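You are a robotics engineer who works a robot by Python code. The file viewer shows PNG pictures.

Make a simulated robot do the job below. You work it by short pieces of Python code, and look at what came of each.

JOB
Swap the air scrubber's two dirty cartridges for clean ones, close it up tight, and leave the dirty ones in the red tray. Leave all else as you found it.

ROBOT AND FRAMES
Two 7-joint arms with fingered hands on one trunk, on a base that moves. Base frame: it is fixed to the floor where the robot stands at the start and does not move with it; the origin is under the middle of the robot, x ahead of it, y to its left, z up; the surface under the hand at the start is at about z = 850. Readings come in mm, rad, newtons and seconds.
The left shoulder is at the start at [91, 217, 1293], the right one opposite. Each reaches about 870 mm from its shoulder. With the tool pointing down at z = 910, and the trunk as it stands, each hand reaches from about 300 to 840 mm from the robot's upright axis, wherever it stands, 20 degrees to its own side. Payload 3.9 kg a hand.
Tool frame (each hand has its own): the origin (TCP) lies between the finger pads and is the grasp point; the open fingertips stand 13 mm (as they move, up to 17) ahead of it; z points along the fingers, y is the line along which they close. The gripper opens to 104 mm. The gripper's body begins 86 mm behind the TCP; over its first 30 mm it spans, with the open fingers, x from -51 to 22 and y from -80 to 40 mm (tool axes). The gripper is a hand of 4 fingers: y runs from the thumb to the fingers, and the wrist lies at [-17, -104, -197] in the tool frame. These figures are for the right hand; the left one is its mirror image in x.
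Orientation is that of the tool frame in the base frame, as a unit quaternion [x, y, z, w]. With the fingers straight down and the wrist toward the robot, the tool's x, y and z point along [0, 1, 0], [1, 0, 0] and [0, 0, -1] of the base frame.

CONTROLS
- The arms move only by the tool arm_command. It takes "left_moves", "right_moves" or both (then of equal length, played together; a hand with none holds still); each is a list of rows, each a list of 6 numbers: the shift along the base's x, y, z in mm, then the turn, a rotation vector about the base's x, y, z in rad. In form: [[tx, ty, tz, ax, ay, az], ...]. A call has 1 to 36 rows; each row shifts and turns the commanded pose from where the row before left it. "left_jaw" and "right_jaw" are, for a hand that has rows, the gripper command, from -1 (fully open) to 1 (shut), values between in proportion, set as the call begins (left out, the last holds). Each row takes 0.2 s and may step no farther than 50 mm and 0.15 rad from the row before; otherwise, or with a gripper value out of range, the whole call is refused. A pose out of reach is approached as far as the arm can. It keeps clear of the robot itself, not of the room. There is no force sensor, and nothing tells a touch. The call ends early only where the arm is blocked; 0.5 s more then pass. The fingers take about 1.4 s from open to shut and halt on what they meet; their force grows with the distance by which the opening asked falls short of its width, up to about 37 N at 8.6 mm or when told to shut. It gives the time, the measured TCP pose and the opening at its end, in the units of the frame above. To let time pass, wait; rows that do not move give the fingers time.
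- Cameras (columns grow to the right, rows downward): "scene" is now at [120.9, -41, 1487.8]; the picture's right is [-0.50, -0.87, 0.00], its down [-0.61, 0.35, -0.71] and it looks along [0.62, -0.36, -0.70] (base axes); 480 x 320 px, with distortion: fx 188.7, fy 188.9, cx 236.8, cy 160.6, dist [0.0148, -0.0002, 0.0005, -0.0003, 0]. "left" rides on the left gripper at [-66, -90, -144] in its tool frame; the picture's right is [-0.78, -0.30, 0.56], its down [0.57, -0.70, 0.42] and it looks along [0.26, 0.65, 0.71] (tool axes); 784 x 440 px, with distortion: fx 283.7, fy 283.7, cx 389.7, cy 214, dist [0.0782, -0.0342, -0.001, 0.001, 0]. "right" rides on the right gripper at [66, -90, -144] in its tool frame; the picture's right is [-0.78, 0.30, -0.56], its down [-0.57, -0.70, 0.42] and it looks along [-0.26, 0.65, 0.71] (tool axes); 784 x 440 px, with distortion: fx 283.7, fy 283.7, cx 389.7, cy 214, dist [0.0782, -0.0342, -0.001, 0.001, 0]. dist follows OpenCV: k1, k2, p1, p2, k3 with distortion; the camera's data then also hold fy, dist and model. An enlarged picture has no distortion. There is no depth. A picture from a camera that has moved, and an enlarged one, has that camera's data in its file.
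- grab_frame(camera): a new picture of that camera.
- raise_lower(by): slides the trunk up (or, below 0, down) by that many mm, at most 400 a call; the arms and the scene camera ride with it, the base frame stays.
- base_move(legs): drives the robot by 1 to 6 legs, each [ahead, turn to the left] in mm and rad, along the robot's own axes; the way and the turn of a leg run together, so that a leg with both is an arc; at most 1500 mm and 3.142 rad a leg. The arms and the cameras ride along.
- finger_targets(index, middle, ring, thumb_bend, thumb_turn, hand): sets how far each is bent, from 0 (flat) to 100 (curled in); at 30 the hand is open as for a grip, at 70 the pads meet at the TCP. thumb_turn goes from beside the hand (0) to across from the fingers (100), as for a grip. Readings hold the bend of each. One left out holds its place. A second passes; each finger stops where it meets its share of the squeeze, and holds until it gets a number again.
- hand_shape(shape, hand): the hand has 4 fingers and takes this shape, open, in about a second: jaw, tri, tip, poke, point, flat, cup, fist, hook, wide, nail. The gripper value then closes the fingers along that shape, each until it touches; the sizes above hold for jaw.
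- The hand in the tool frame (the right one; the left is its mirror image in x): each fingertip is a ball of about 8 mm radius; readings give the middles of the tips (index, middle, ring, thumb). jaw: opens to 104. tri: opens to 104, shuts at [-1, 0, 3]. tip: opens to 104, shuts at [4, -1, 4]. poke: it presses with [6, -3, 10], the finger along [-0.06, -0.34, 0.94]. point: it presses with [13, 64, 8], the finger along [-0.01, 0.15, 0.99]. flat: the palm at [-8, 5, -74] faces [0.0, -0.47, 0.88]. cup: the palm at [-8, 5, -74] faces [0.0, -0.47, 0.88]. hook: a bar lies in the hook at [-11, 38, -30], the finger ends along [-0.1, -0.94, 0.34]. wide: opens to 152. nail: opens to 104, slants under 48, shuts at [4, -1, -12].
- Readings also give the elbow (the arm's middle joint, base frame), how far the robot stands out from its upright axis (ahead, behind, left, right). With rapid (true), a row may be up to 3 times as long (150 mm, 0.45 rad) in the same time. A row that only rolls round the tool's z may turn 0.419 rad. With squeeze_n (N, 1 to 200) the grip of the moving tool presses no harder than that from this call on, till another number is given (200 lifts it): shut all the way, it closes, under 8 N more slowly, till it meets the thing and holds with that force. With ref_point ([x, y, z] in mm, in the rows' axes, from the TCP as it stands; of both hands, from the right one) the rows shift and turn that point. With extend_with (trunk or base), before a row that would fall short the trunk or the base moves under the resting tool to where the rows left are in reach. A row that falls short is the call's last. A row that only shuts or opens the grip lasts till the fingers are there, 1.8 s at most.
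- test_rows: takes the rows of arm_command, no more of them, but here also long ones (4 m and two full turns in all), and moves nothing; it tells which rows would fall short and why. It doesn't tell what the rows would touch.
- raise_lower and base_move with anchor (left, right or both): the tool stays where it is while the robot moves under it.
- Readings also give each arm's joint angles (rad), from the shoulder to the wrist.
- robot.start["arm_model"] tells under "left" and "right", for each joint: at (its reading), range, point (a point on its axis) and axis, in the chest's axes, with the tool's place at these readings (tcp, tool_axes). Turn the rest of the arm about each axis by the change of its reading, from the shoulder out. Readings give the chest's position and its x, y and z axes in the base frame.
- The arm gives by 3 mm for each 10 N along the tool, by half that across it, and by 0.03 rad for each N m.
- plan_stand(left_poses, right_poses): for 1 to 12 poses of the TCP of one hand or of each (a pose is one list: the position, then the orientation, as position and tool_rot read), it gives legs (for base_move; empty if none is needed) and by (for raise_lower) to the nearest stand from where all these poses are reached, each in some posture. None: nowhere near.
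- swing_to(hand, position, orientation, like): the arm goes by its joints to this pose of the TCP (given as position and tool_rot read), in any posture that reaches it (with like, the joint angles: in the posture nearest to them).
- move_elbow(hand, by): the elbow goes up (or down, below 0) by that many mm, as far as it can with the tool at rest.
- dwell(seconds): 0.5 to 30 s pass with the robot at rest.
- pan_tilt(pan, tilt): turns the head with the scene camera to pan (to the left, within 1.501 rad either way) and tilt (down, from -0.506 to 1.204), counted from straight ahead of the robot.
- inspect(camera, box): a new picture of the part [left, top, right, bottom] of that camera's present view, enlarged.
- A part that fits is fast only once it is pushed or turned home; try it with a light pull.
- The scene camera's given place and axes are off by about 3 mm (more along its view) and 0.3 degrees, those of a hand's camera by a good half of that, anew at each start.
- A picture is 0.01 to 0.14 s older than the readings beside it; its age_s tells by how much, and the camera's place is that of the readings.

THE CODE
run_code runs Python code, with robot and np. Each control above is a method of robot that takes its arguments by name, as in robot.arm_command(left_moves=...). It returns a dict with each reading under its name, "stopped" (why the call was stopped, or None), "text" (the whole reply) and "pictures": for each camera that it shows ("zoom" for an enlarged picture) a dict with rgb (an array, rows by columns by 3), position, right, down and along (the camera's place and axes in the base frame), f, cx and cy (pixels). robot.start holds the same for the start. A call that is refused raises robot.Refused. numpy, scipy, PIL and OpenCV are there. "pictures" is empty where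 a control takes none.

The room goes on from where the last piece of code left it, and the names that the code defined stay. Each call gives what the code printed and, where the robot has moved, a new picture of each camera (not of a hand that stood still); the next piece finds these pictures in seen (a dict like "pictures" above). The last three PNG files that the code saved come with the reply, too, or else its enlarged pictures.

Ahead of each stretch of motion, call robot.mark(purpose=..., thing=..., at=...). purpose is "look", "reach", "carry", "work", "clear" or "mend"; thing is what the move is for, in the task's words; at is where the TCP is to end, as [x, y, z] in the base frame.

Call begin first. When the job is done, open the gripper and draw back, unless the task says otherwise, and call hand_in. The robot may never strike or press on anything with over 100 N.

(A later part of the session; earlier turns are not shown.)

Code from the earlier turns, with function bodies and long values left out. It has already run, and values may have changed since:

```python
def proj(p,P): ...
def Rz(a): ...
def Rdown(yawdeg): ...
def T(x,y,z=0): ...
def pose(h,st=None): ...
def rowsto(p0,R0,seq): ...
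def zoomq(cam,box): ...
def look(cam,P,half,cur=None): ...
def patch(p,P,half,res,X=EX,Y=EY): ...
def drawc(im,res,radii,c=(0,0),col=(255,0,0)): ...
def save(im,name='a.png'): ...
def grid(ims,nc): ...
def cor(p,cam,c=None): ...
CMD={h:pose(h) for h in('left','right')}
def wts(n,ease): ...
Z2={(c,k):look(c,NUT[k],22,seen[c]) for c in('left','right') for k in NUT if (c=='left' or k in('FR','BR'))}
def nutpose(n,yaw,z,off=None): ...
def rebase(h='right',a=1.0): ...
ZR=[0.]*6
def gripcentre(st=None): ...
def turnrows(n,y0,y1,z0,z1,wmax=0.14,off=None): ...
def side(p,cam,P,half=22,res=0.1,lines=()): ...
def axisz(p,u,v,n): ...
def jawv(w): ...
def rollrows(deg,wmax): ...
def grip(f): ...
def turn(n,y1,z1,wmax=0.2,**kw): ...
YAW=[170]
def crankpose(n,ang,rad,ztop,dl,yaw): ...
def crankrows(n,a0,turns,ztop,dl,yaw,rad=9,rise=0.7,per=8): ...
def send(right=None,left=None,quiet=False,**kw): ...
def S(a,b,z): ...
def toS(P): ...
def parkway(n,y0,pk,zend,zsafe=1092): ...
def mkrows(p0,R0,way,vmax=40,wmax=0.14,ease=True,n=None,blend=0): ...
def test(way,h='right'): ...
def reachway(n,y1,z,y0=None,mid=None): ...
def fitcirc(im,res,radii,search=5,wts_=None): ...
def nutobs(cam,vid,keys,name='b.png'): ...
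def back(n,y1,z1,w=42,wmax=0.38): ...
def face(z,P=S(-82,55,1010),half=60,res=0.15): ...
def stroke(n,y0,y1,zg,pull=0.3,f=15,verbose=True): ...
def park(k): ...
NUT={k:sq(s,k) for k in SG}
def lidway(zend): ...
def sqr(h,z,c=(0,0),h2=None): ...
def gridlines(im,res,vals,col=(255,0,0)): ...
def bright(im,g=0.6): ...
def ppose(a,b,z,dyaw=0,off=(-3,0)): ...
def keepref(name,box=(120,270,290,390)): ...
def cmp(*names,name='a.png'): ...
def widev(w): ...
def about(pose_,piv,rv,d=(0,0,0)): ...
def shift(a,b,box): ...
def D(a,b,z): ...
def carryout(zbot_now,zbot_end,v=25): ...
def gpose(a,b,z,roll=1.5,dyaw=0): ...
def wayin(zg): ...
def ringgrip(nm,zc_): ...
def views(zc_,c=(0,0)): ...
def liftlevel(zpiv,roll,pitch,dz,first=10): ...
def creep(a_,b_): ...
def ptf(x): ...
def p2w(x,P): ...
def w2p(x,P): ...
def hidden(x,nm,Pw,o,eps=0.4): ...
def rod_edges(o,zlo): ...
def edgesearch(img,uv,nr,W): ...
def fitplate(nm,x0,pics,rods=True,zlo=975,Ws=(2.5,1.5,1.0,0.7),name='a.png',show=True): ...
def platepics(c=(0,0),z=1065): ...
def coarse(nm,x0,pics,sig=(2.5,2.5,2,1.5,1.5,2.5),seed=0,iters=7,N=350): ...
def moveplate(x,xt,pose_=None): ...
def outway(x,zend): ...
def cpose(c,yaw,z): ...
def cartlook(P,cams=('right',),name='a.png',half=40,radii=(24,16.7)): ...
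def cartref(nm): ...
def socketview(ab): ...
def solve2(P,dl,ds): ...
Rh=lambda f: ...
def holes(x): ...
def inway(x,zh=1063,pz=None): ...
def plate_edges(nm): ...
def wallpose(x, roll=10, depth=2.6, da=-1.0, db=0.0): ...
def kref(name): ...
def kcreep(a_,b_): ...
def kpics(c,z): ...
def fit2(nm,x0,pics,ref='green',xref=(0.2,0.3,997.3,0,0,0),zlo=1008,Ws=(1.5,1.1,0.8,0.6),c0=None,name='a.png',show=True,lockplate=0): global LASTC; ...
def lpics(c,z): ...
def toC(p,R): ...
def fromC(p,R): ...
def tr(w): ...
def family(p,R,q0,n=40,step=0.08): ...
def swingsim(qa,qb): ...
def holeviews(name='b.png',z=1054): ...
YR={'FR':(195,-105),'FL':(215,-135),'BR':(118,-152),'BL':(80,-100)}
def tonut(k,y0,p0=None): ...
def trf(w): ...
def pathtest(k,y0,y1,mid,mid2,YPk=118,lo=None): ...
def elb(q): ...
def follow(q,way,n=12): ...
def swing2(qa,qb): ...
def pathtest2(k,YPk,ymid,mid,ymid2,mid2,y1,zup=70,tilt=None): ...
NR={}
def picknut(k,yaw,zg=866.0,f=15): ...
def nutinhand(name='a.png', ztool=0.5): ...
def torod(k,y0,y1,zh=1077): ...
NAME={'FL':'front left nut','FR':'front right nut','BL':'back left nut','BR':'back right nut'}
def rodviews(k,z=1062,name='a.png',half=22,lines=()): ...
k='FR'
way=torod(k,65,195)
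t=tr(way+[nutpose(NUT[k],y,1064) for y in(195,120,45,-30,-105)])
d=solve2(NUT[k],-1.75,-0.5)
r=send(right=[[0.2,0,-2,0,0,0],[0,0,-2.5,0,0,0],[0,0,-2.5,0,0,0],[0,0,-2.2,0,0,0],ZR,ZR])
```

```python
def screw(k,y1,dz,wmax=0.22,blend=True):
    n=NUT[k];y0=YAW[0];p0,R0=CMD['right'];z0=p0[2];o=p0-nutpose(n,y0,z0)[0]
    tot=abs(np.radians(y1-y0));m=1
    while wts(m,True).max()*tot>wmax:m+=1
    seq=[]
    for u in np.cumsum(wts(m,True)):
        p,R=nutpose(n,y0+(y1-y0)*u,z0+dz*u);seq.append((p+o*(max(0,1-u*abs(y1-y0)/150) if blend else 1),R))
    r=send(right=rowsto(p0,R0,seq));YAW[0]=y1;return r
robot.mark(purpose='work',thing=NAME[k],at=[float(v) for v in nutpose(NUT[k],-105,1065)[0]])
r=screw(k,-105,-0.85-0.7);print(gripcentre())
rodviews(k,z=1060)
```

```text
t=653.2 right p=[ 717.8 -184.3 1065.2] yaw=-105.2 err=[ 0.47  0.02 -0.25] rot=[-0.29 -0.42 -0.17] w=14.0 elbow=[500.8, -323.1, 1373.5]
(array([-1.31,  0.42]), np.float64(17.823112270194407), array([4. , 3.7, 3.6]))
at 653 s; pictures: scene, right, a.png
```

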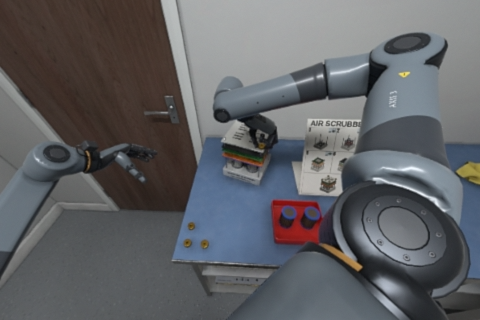

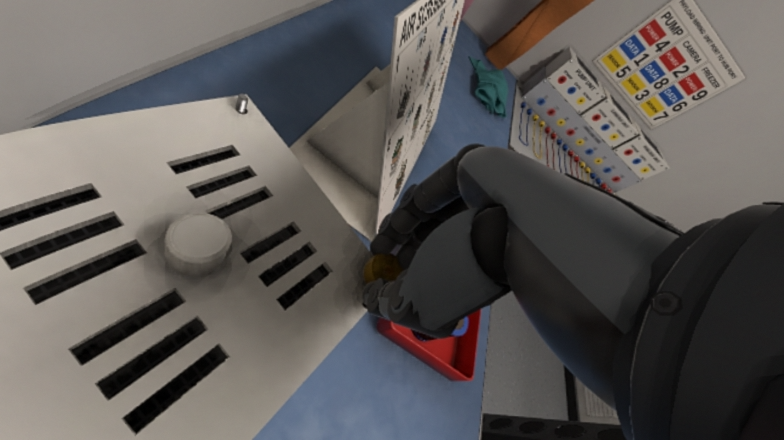

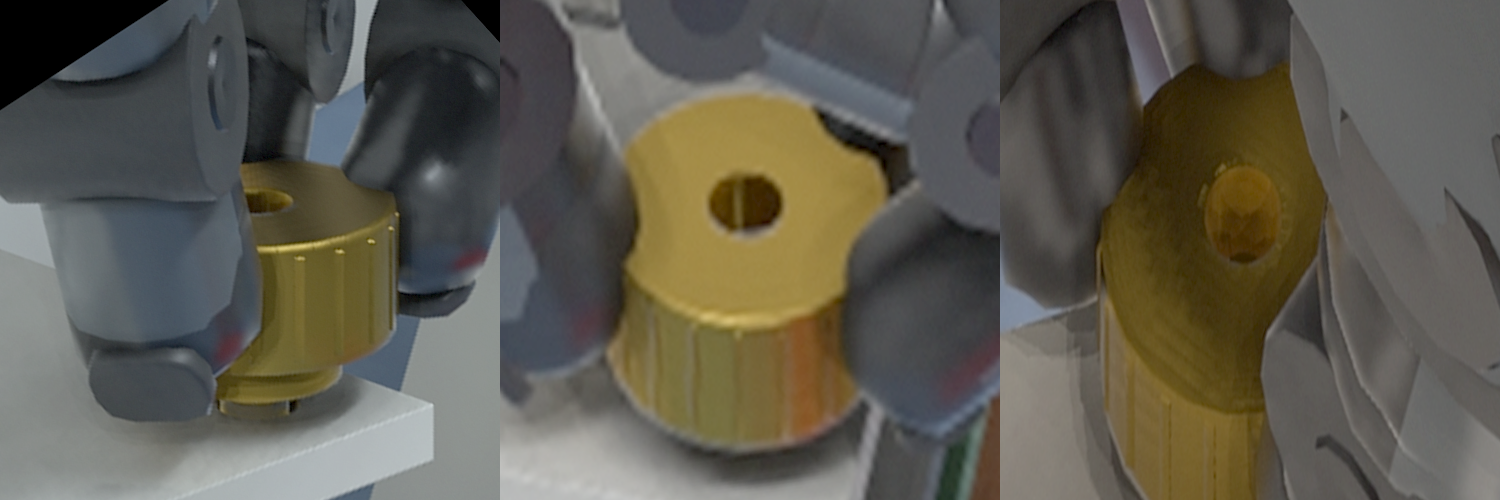

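```python
def regrip(k,y0,zg,f=15):
    back(NUT[k],y0,zg);rebase(a=0.25);grip(f);g0=gripcentre()
    assert 15<g0[1]<21,g0
    return g0
def nuttop(k,z=1060,half=22):
    # height of the nut's top from its bore in the left camera's side view (template from the first look)
    P=np.r_[NUT[k][:2],z];zz=look('left',P,half);return bright(side(zz,'left',P,half=half,res=half/250.))
ztop=1064.3;ims=[]
for i in range(3):
    g0=regrip(k,195,ztop+1.5);zm=pose('right')[0][2];ims.append(nuttop(k))
    r=screw(k,-105,-0.83-0.3,wmax=0.24,blend=False);ztop-=0.83;print('  grip',g0[0],round(g0[1],1),zm,gripcentre()[0])
ims.append(nuttop(k));save(grid(ims,4))
```

```text
t=664.1 right p=[ 715.8 -183.9 1063.3] yaw=-105.1 err=[-1.92  0.35 -1.12] rot=[-0.22 -0.78 -0.06] w=14.6 elbow=[497.3, -324.7, 1370.0]
  grip [-1.85  0.08] 17.7 1065.3 [-2.27  0.05]
t=675.4 right p=[ 715.7 -183.9 1062.4] yaw=-104.7 err=[-1.14  0.17 -0.97] rot=[ 0.02 -0.7   0.3 ] w=18.4 elbow=[495.8, -326.2, 1368.3]
  grip [-1.05  0.78] 17.8 1064.1 [-1.2   1.08]
t=686.8 right p=[ 717.2 -183.4 1061.6] yaw=-105.1 err=[-0.22  0.87 -0.5 ] rot=[-0.24 -0.08 -0.06] w=16.4 elbow=[502.5, -326.5, 1358.0]
  grip [-0.85  1.74] 17.5 1060.3 [-0.99  1.44]
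at 687 s; pictures: scene, right, a.png
```

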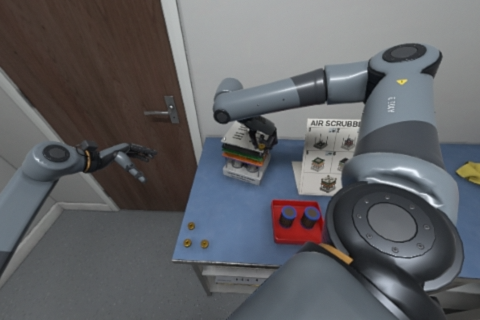

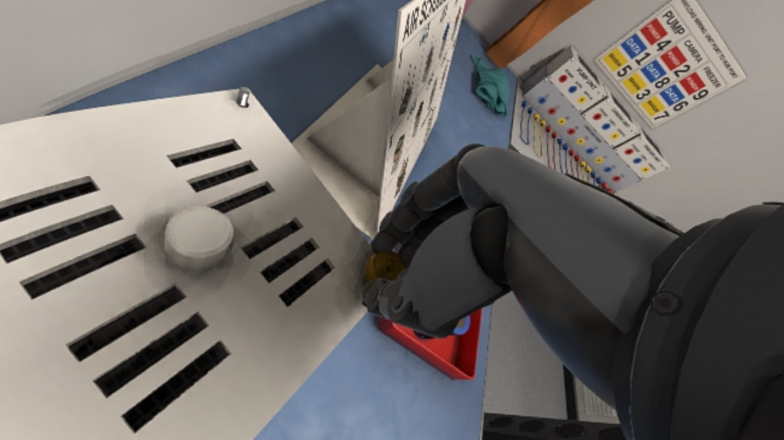

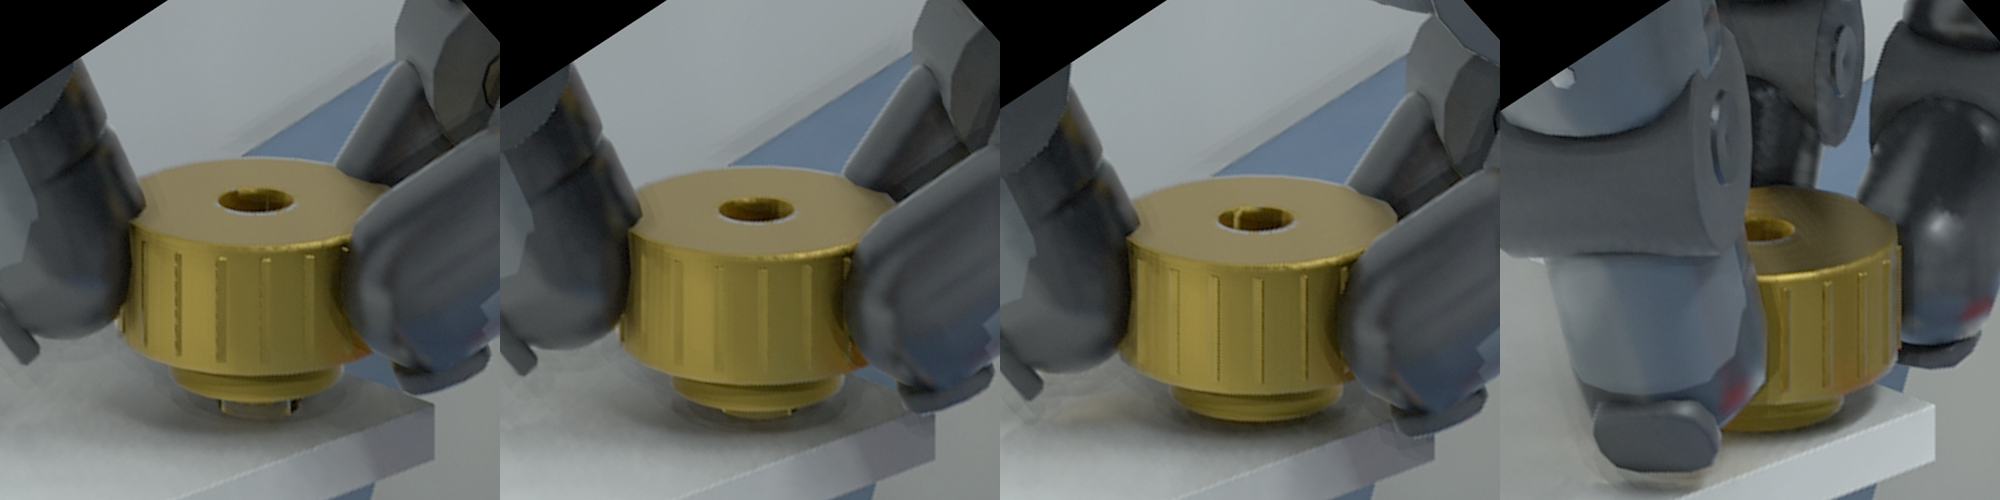

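```python
found=[];seenid=set()
def walk(o,path,d=0):
    if d>4: return
    if isinstance(o,dict):
        if 'rgb' in o and 'position' in o:
            if id(o['rgb']) not in seenid: seenid.add(id(o['rgb']));found.append((path,o))
            return
        for kk,v in list(o.items()): walk(v,f'{path}[{kk!r}]',d+1)
    elif isinstance(o,(list,tuple)) and len(o)<500:
        for i,v in enumerate(o): walk(v,f'{path}[{i}]',d+1)
for nm_,v in list(globals().items()):
    if nm_ not in('found','seen') and not nm_.startswith('__'): walk(v,nm_)
Lc=np.array(robot.grab_frame(camera='left')['pictures']['left']['position']);print(Lc)
for pth,o in found:
    if np.linalg.norm(np.array(o['position'])-Lc)<30: print(pth,np.array(o['position']),round(float(o['f'])),[kk for kk in NUT if (lambda uv:0<uv[0]<o['rgb'].shape[1] and 0<uv[1]<o['rgb'].shape[0])(np.ravel(proj(o,NUT[kk][None])))])
import glob,os
print(len(glob.glob('*.png')),sorted(glob.glob('*.png'))[:20])
```

```text
[ 645.8  256.4 1210.6]
Z2[('left', 'FL')] [ 646.2  255.3 1210.6] 2781 ['FL']
Z2[('left', 'FR')] [ 646.2  255.3 1210.6] 2600 ['FR']
Z2[('left', 'BL')] [ 646.2  255.3 1210.6] 3136 ['BL']
Z2[('left', 'BR')] [ 646.2  255.3 1210.6] 3136 ['BR']
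ref0 [ 645.8  255.4 1210.6] 576 ['FL', 'FR', 'BL', 'BR']
ref1 [ 644.9  252.9 1212.1] 576 ['FL', 'FR', 'BL', 'BR']
zz [ 646.1  256.2 1210.2] 590 ['FL', 'FR']
z2 [ 646.2  256.1 1210. ] 590 ['FL', 'FR']
zl5 [ 646.7  255.  1209.8] 714 ['FL', 'FR', 'BL', 'BR']
kz [ 646.7  255.  1209.8] 3136 ['BR']
za [ 646.9  255.9 1209.2] 2212 ['FR']
z3 [ 645.9  256.8 1211. ] 565 ['FL', 'FR', 'BL', 'BR']
zf [ 646.2  255.7 1211.5] 654 ['FL', 'FR', 'BL', 'BR']
zo [ 646.3  254.7 1211.1] 758 ['FL', 'FR', 'BR']
zl_ [ 645.2  256.6 1210.8] 903 []
pics[0] [ 646.3  256.5 1210.3] 720 ['FL', 'FR', 'BL', 'BR']
zl7 [ 647.3  256.5 1211.7] 1064 ['FL']
zl8 [ 647.3  256.1 1211.2] 1097 []
zl9 [ 647.5  256.2 1211. ] 1064 ['FL']
ps[0] [ 647.9  255.8 1210.5] 775 ['FL', 'FR', 'BL', 'BR']
3 ['a.png', 'b.png', 'c.png']
at 687 s; pictures: none, as the robot has not moved
```

```python
ims=[]
for kk in('FR','FL','BR','BL'):
    P=np.r_[NUT[kk][:2],1055];ims.append(bright(side(Z2[('left',kk)],'left',P,half=22,res=22/250.)))
for kk in('FR','FL','BR','BL'):
    ims.append(nuttop(kk,z=1055))
save(grid(ims,4))
```

```text
at 687 s; pictures: a.png
```

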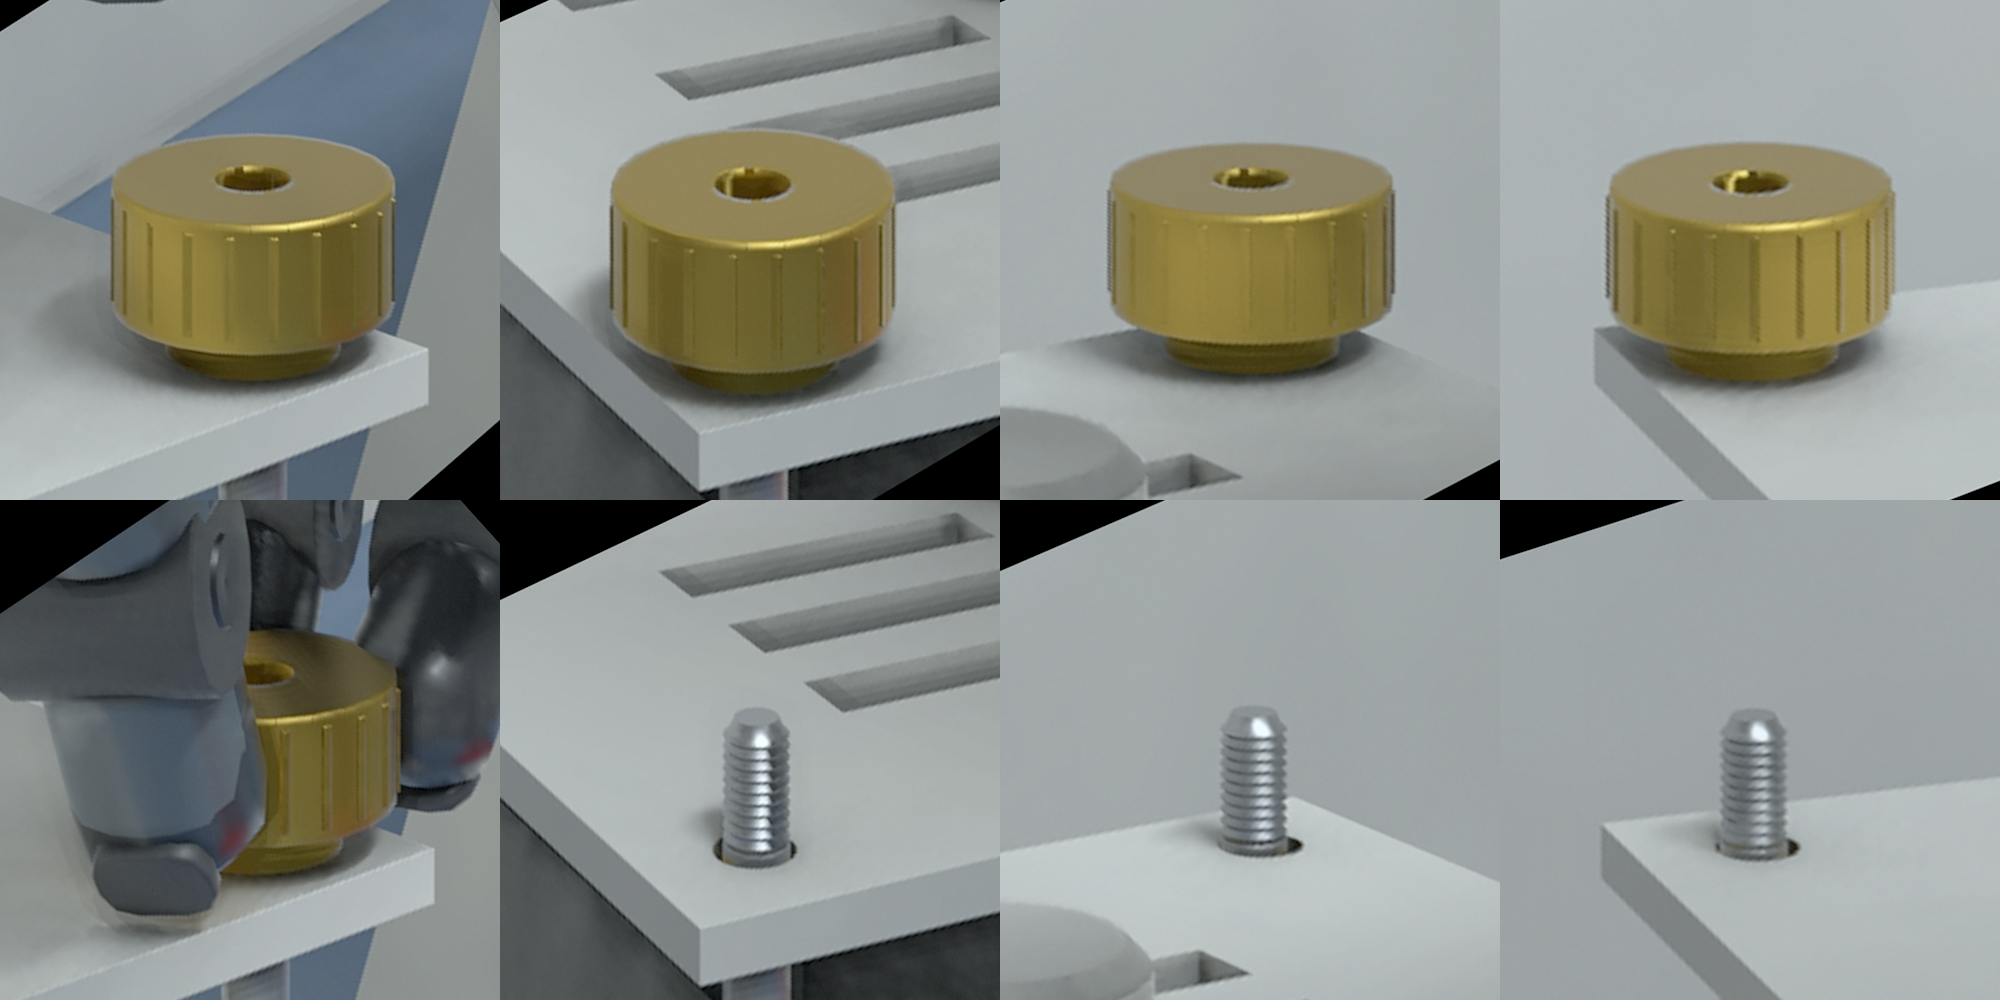

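```python
def inhand():
    return bright(zoomq('right',[345,235,425,305])['rgb'])
g0=regrip(k,80,1063.3);a0=inhand()
r=screw(k,-105,-0.5-0.2,wmax=0.2,blend=False);print(g0,gripcentre());a1=inhand()
save(grid([a0,a1],2),'b.png')
save(grid([nuttop(kk,z=1055) for kk in('FR','FL','BR','BL')],4))
```

```text
t=696.0 right p=[ 717.5 -185.2 1060.2] yaw=-104.8 err=[ 0.26 -0.9  -2.05] rot=[-0.24 -0.08  0.18] w=15.9 elbow=[502.5, -331.7, 1345.9]
(array([-0.89, -0.25]), np.float64(18.062357100587963), array([3.8, 4.2, 2.1])) (array([-0.94,  0.63]), np.float64(17.333728403965218), array([3.8, 4.2, 2.1]))
at 696 s; pictures: scene, b.png, a.png
```

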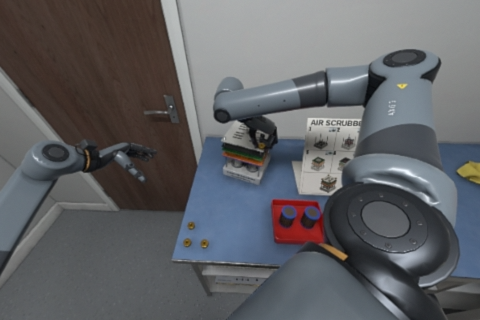

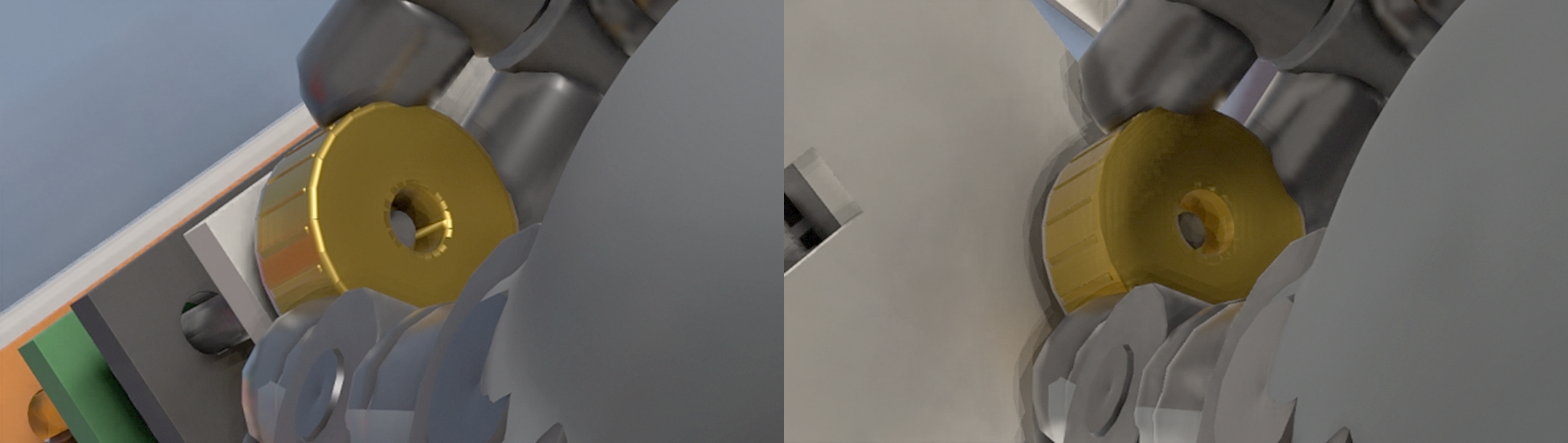

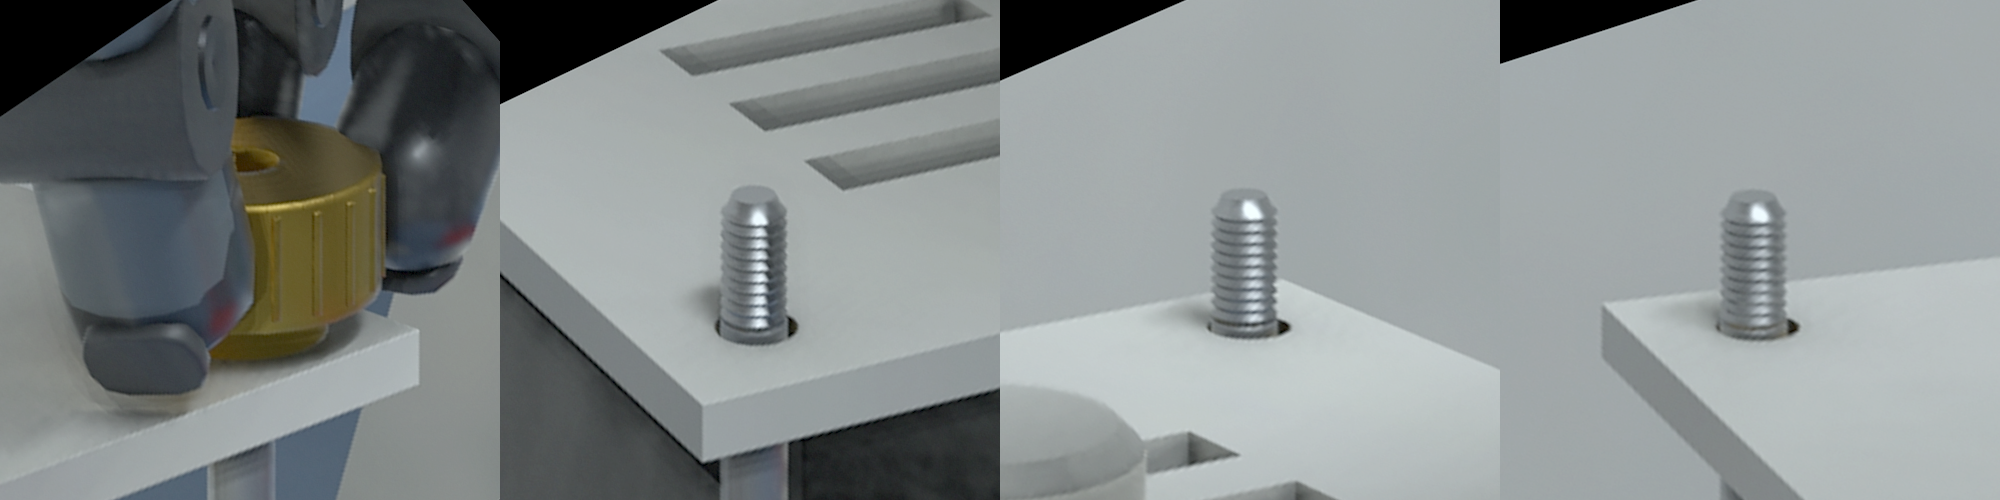

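```python
def tonut(k,y0,yp,zh=890):
    p0=CMD['right'][0];g=nutpose(NR[k],yp,zh)
    way=[(np.r_[p0[:2],1080],Rdown(y0),12),(np.r_[p0[:2],1096],Rdown(y0+(yp-y0)*0.04),20)]
    mid=T(680,150,1092);ys=np.linspace(y0+(yp-y0)*0.04,y0+(yp-y0)*0.65,3)[1:]
    way+=[((way[-1][0]+mid)/2,Rdown(ys[0])),(mid,Rdown(ys[1])),(g[0]+[0,0,50],g[1]),(g[0],g[1],20)]
    return way
def roundtest(k,way,yp,y1):
    g=nutpose(NR[k],yp,866);keep=CMD['right'];CMD['right']=g;w2=torod(k,yp,y1);CMD['right']=keep
    return tr(way+[g]+w2+[nutpose(NUT[k],y,1062) for y in np.linspace(y1,YR[k][1],5)])
k='BL';way=tonut(k,-105,108);t=roundtest(k,way,108,80);print(t);assert t=='OK'
def leave():
    robot.mark(purpose='clear',thing=NAME[kprev],at=[float(v) for v in np.r_[CMD['right'][0][:2],1096]])
    send(right=[[0,0,0.3,0,0,0],[0,0,1.0,0,0,0],[0,0,3,0,0,0]],right_jaw=jawv(42),quiet=True)
def lookpark(k):
    P=NR[k]+[0,0,865.5];z=look('right',P,22)
    im=patch(cor(z,'right'),P,20,0.16);uv=fitcirc(im,0.16,[3.4,12.1],search=5);d=-(np.array(uv)[::-1]-124.5)*0.16
    print(k,d);return drawc(bright(im),0.16,[3.4,12.1],c=d),d
kprev='FR';leave()
robot.mark(purpose='reach',thing=NAME[k],at=[float(v) for v in nutpose(NR[k],108,866)[0]])
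r=send(right=mkrows(*CMD['right'],way,40,0.149,True,blend=0.6));YAW[0]=108;print(r['right_joint angles'])
im,d=lookpark(k);save(im,'b.png')
save(grid([nuttop(kk,z=1055) for kk in('FR','FL','BR','BL')],4))
```

```text
OK
t=704.7 right p=[532.7 122.8 890.2] yaw=107.9 err=[0.48 0.56 0.2 ] rot=[-0.13  0.1  -0.05] w=43.2 elbow=[550.4, -266.3, 1279.2]
[1.283, 1.204, -1.799, 2.225, 1.374, -0.4, -0.239]
BL [-0.16 -0.6 ]
at 705 s; pictures: scene, right, b.png, a.png
```

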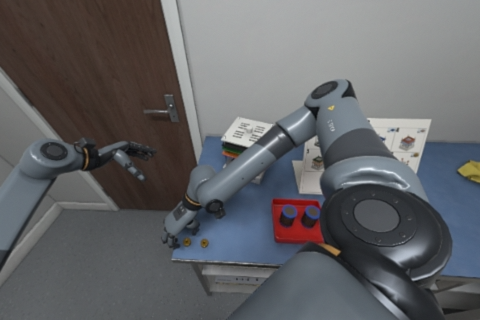

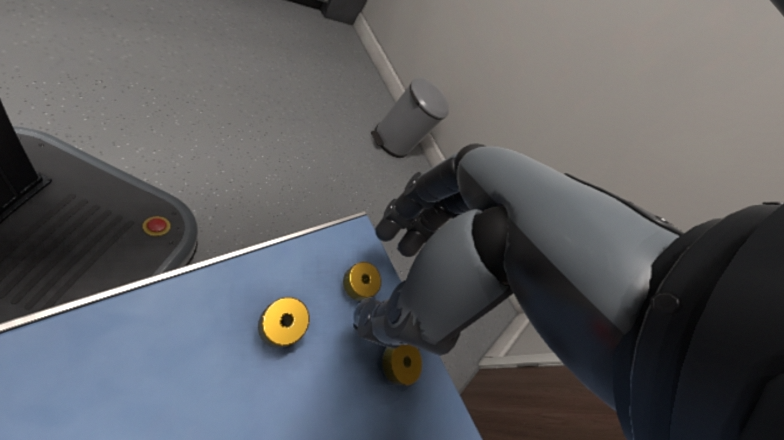

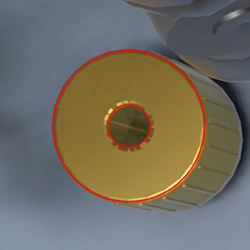

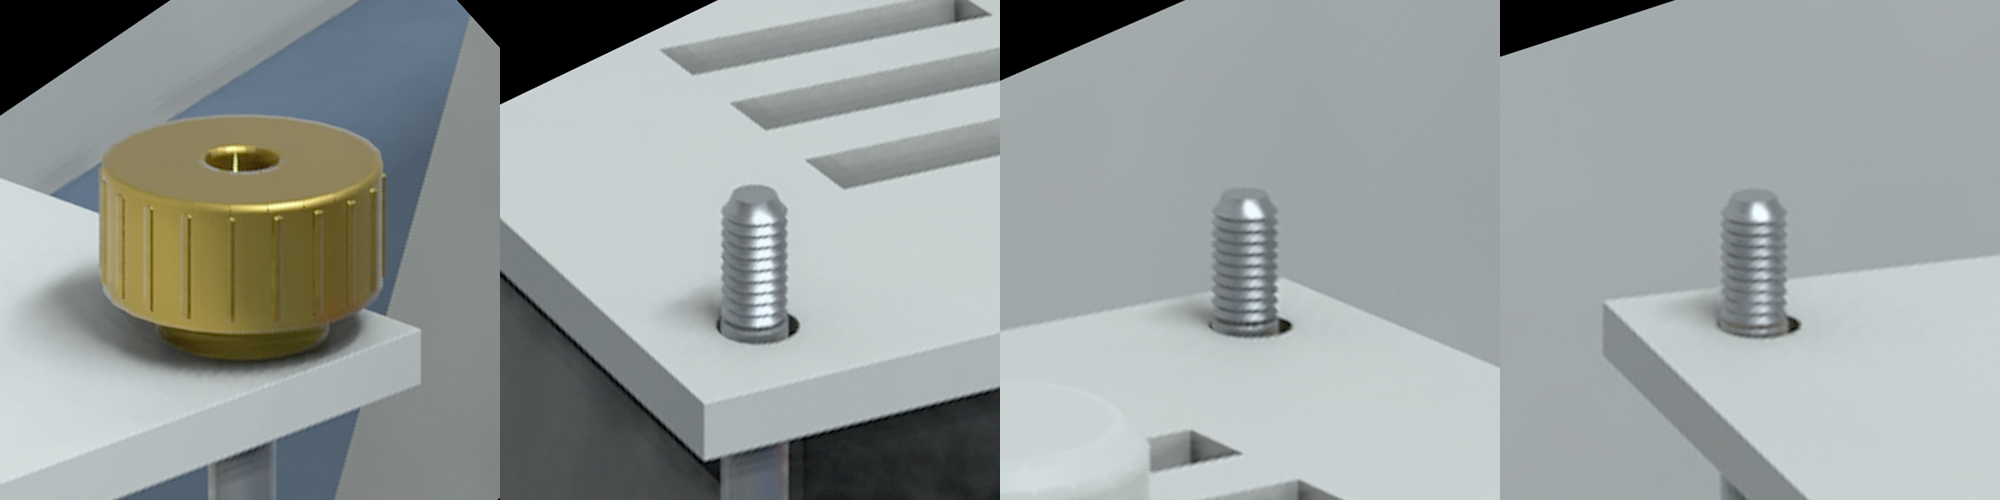

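```python
NR[k]=NR[k]+[d[0],d[1],0]
picknut(k,108)
gc=gripcentre();assert 16<gc[1]<20
way=torod(k,108,80,zh=1076.5);t=tr(way+[nutpose(NUT[k],y,1062) for y in(80,20,-40,-100)]);print(t);assert t=='OK'
robot.mark(purpose='carry',thing=NAME[k],at=[float(v) for v in nutpose(NUT[k],80,1065)[0]])
r=send(right=mkrows(*CMD['right'],way,40,0.149,True,blend=0.6)+[ZR]);YAW[0]=80;print(gripcentre(),r['right_joint angles'])
rodviews(k)
```

```text
t=705.9 right p=[531.7 122.3 864.5] yaw=107.9 err=[-0.36  0.66 -1.5 ] rot=[-0.13  0.1  -0.05] w=37.0 elbow=[554.0, -262.4, 1262.2]
t=707.2 right p=[531.6 122.4 864.5] yaw=107.9 err=[-0.46  0.76 -1.5 ] rot=[-0.13  0.1  -0.05] w=16.5 elbow=[554.0, -262.4, 1262.2]
[[8.4, 17.6, 4.1], [-10.5, 12.7, 4.3], [-29.7, -6.8, -55.1], [-0.5, -17.7, 3.0]] (array([2.82, 0.24]), np.float64(18.239822108701365), array([4.1, 4.3, 3. ]))
OK
t=712.3 right p=[ 916.4 -155.3 1074.4] yaw=79.9 err=[-0.08  0.76 -2.1 ] rot=[-0.23  0.02 -0.1 ] w=16.2 elbow=[564.2, -225.7, 1302.0]
(array([1.62, 1.12]), np.float64(17.821932327851446), array([4.1, 3.8, 1.5])) [1.398, 1.103, -1.407, 0.539, 2.384, -1.391, -1.325]
at 712 s; pictures: scene, right, a.png
```

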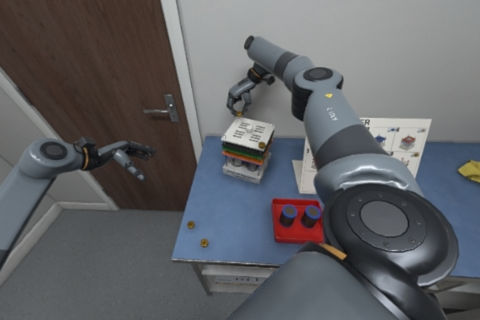

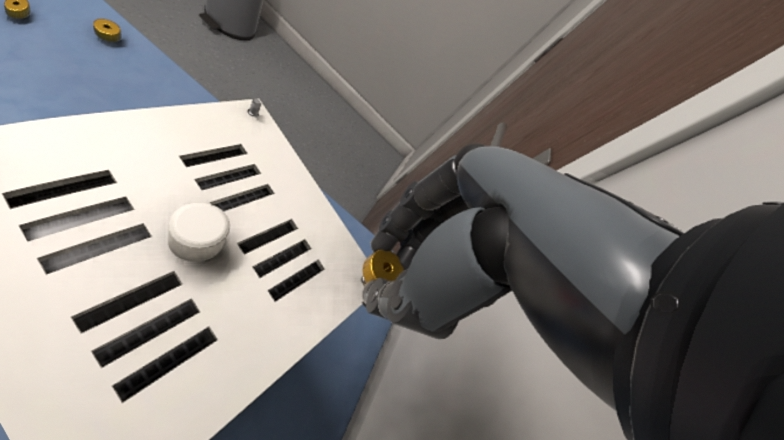

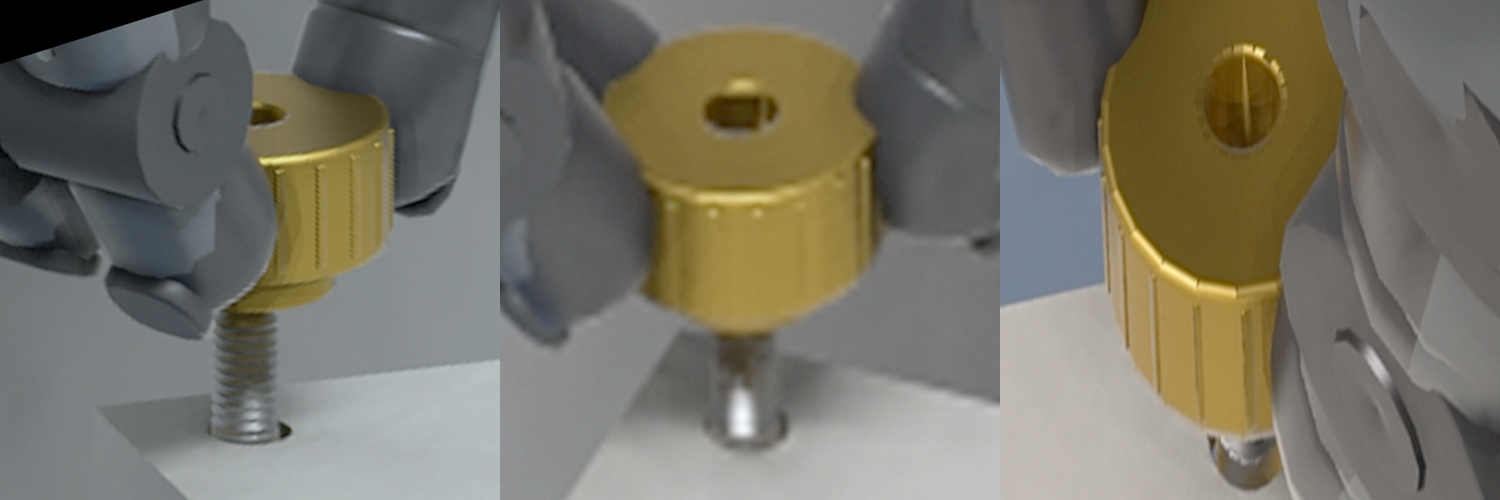

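```python
r=send(right=[[0.25,-0.15,-2,0,0,0],[0,0,-3,0,0,0],[0,0,-3,0,0,0],[0,0,-2.6,0,0,0],ZR,ZR]);print(gripcentre())
rodviews(k,z=1060)
```

```text
t=713.5 right p=[ 917.9 -154.9 1064.4] yaw=79.9 err=[ 1.17  1.31 -1.5 ] rot=[-0.11  0.01 -0.1 ] w=16.1 elbow=[567.8, -224.3, 1297.7]
(array([-0.17,  0.17]), np.float64(17.367633632891508), array([3.6, 3.8, 2.9]))
at 714 s; pictures: scene, right, a.png
```

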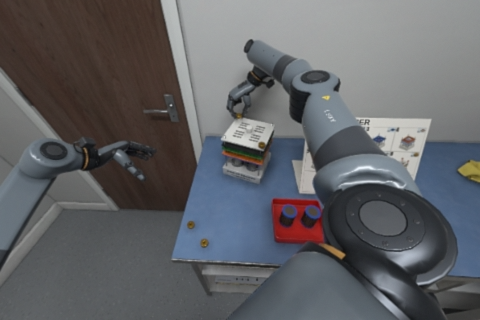

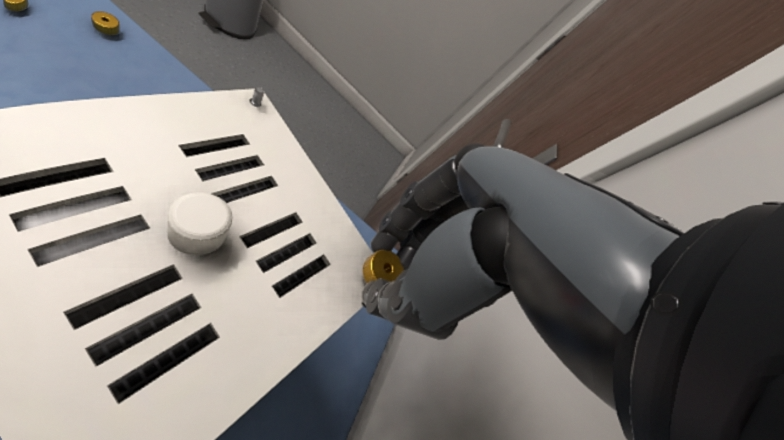

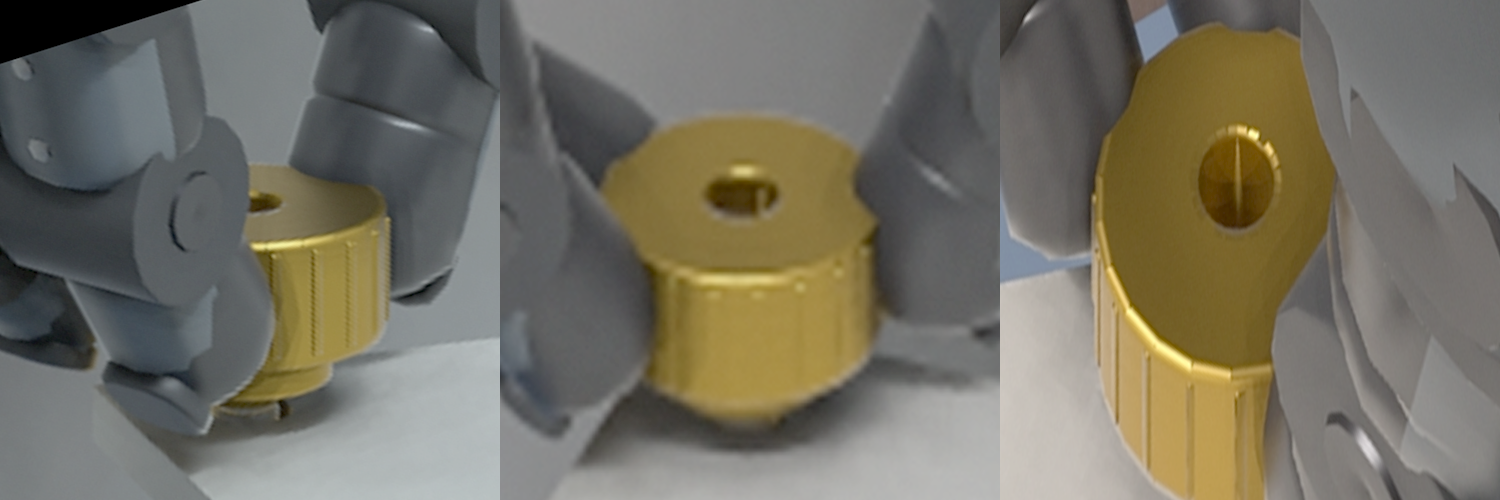

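```python
robot.mark(purpose='work',thing=NAME[k],at=[float(v) for v in nutpose(NUT[k],-100,1064)[0]])
r=screw(k,-100,-0.5-0.6);print(gripcentre())
rodviews(k,z=1060)
```

```text
t=717.2 right p=[ 918.2 -154.  1063.6] yaw=-99.9 err=[ 0.09  0.93 -1.2 ] rot=[-0.39 -0.54  0.13] w=16.4 elbow=[580.0, -133.2, 1307.8]
(array([-0.17,  0.17]), np.float64(17.367633632891508), array([3.6, 3.8, 2.9]))
at 717 s; pictures: scene, right, a.png
```

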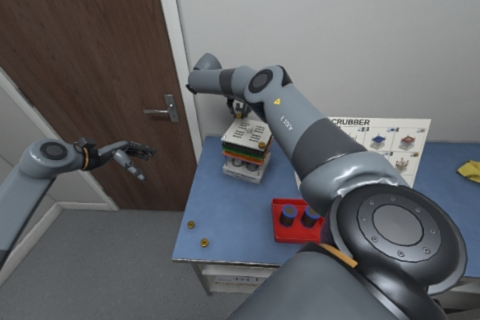

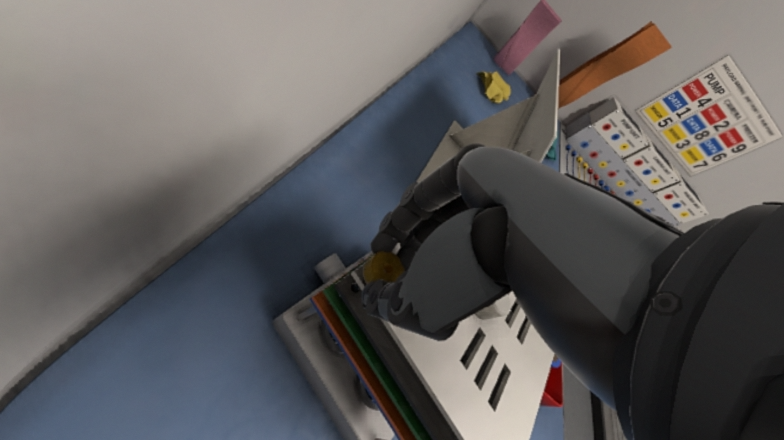

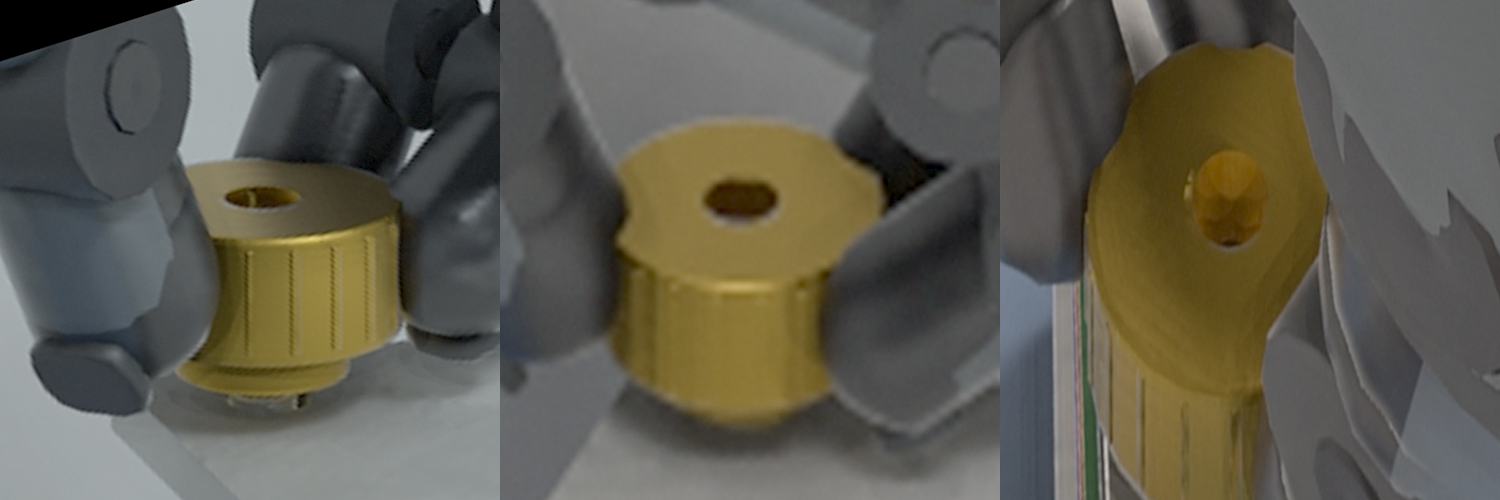

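```python
ztop=1064.3;ims=[nuttop(k)]
for i in range(5):
    g0=regrip(k,80,ztop+1.6);zm=pose('right')[0][2]
    r=screw(k,-100,-0.5-0.2,wmax=0.24,blend=False);ztop-=0.5;print('  grip',g0[0],round(g0[1],1),zm,gripcentre()[0]);ims.append(nuttop(k))
save(grid(ims,3))
```

```text
t=726.5 right p=[ 918.6 -155.7 1062.9] yaw=-100.2 err=[ 0.29 -1.24 -1.37] rot=[ 0.01  0.11 -0.21] w=15.8 elbow=[581.6, -138.3, 1295.4]
  grip [0.7  0.31] 17.2 1062.3 [-0.25 -0.89]
t=735.5 right p=[ 917.2 -155.5 1065.4] yaw=-100.1 err=[-1.08 -0.44  0.53] rot=[-0.25 -0.21 -0.1 ] w=15.6 elbow=[579.7, -141.4, 1302.3]
  grip [-0.31  1.05] 18.5 1066.4 [-0.16 -0.09]
t=744.3 right p=[ 918.2 -154.7 1064.7] yaw=-100.0 err=[0.17 0.44 0.65] rot=[0.02 0.23 0.02] w=16.2 elbow=[579.3, -143.7, 1287.3]
  grip [-0.64  0.23] 17.6 1066.1 [0.17 0.3 ]
t=753.0 right p=[ 917.8 -155.2 1064. ] yaw=-100.4 err=[-0.31 -0.24  0.23] rot=[ 0.23 -0.02 -0.44] w=13.4 elbow=[581.1, -147.2, 1279.7]
  grip [-1.68 -0.38] 17.6 1065.1 [-0.93 -0.88]
t=761.9 right p=[ 918.7 -156.4 1065.3] yaw=-100.3 err=[ 0.69 -1.69  1.93] rot=[ 0.23 -0.02 -0.33] w=14.8 elbow=[579.4, -150.8, 1272.5]
  grip [-1.26 -0.36] 17.9 1065.1 [ 0.64 -0.99]
at 762 s; pictures: scene, a.png
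```

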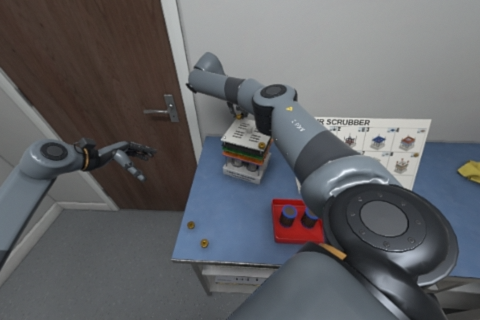

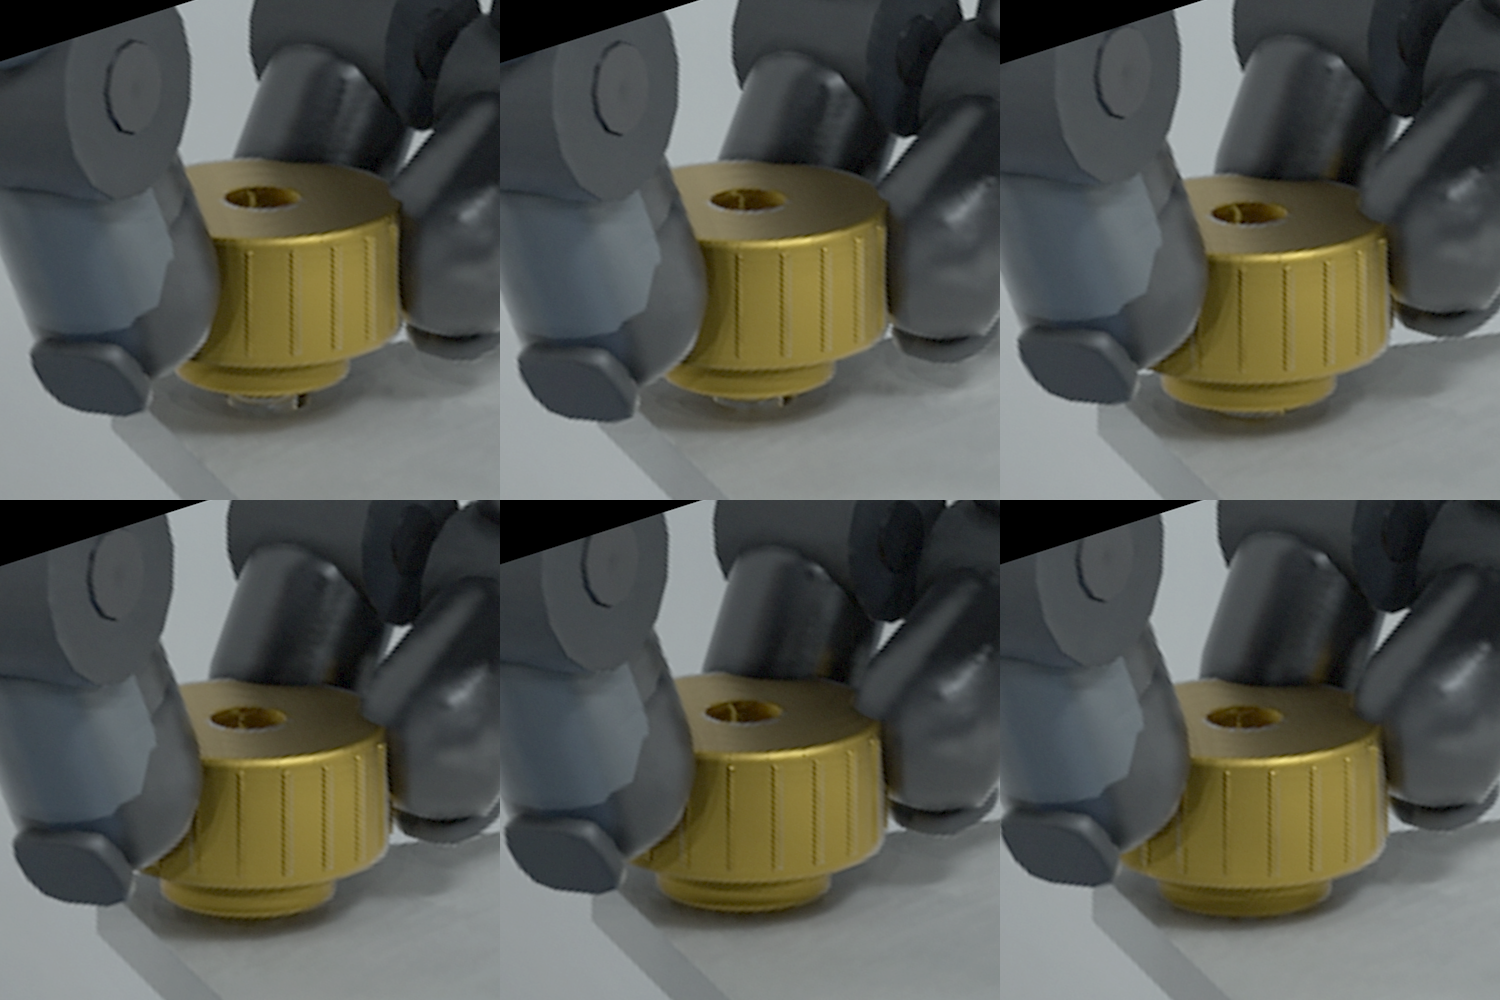

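```python
def regrip2(k,y0,ztcp,f):
    rebase(a=0.6)
    back(NUT[k],y0,ztcp)
    e=pose('right')[0][2]-ztcp
    if abs(e)>1.0:
        send(right=[[0,0,float(-0.8*e),0,0,0]],quiet=True);c,Rc=CMD['right'];CMD['right']=(np.r_[c[:2],ztcp+0.2*e],Rc)
    grip(f);g0=gripcentre();assert 15<g0[1]<21,g0
    print('grip',g0,pose('right')[0],'z err before trim',round(e,1));return g0
g0=regrip2(k,80,1062.0,22)
ims=[nuttop(k,z=1055)];ih=[inhand()]
for y in(-10,-37,-64):
    r=screw(k,y,-(YAW[0]-y)/360,wmax=0.16,blend=False);print(gripcentre(),r['right_fingertips']);ims.append(nuttop(k,z=1055));ih.append(inhand())
save(grid(ims,4));save(grid(ih,2),'b.png')
```

```text
grip (array([-1.18,  0.08]), np.float64(16.865017254391454), array([3.8, 4.4, 2.4])) [ 915.2 -153.9 1061.4] z err before trim -0.1
t=770.0 right p=[ 917.  -153.  1062.9] yaw=-9.8 err=[0.27 1.68 1.15] rot=[ 0.24 -0.1   0.18] w=15.1 elbow=[508.4, -326.0, 1309.3]
(array([-1.18,  0.08]), np.float64(16.865017254391454), array([3.8, 4.4, 2.4])) [[8.2, 14.1, 3.8], [-10.7, 14.0, 4.4], [-30.6, -5.6, -64.1], [0.5, -16.7, 2.4]]
t=771.4 right p=[ 916.9 -154.4 1062.5] yaw=-36.9 err=[-0.26  0.12  0.83] rot=[-0.15 -0.46  0.08] w=15.7 elbow=[533.6, -301.1, 1303.3]
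(array([-0.74, -0.29]), np.float64(16.944204181026546), array([3.8, 3.6, 2.4])) [[8.2, 14.1, 3.8], [-10.3, 13.7, 3.6], [-30.2, -4.0, -63.9], [1.4, -17.1, 2.4]]
t=772.9 right p=[ 917.5 -154.2 1061.7] yaw=-64.0 err=[-0.12  0.36  0.1 ] rot=[-0.34 -0.08  0.02] w=14.8 elbow=[558.6, -250.7, 1294.6]
(array([-1.  ,  0.19]), np.float64(16.677036288595666), array([3.8, 4. , 1.8])) [[8.2, 14.1, 3.8], [-10.2, 14.1, 4.0], [-30.2, -4.0, -63.9], [0.7, -16.4, 1.8]]
at 773 s; pictures: scene, right, a.png, b.png
```

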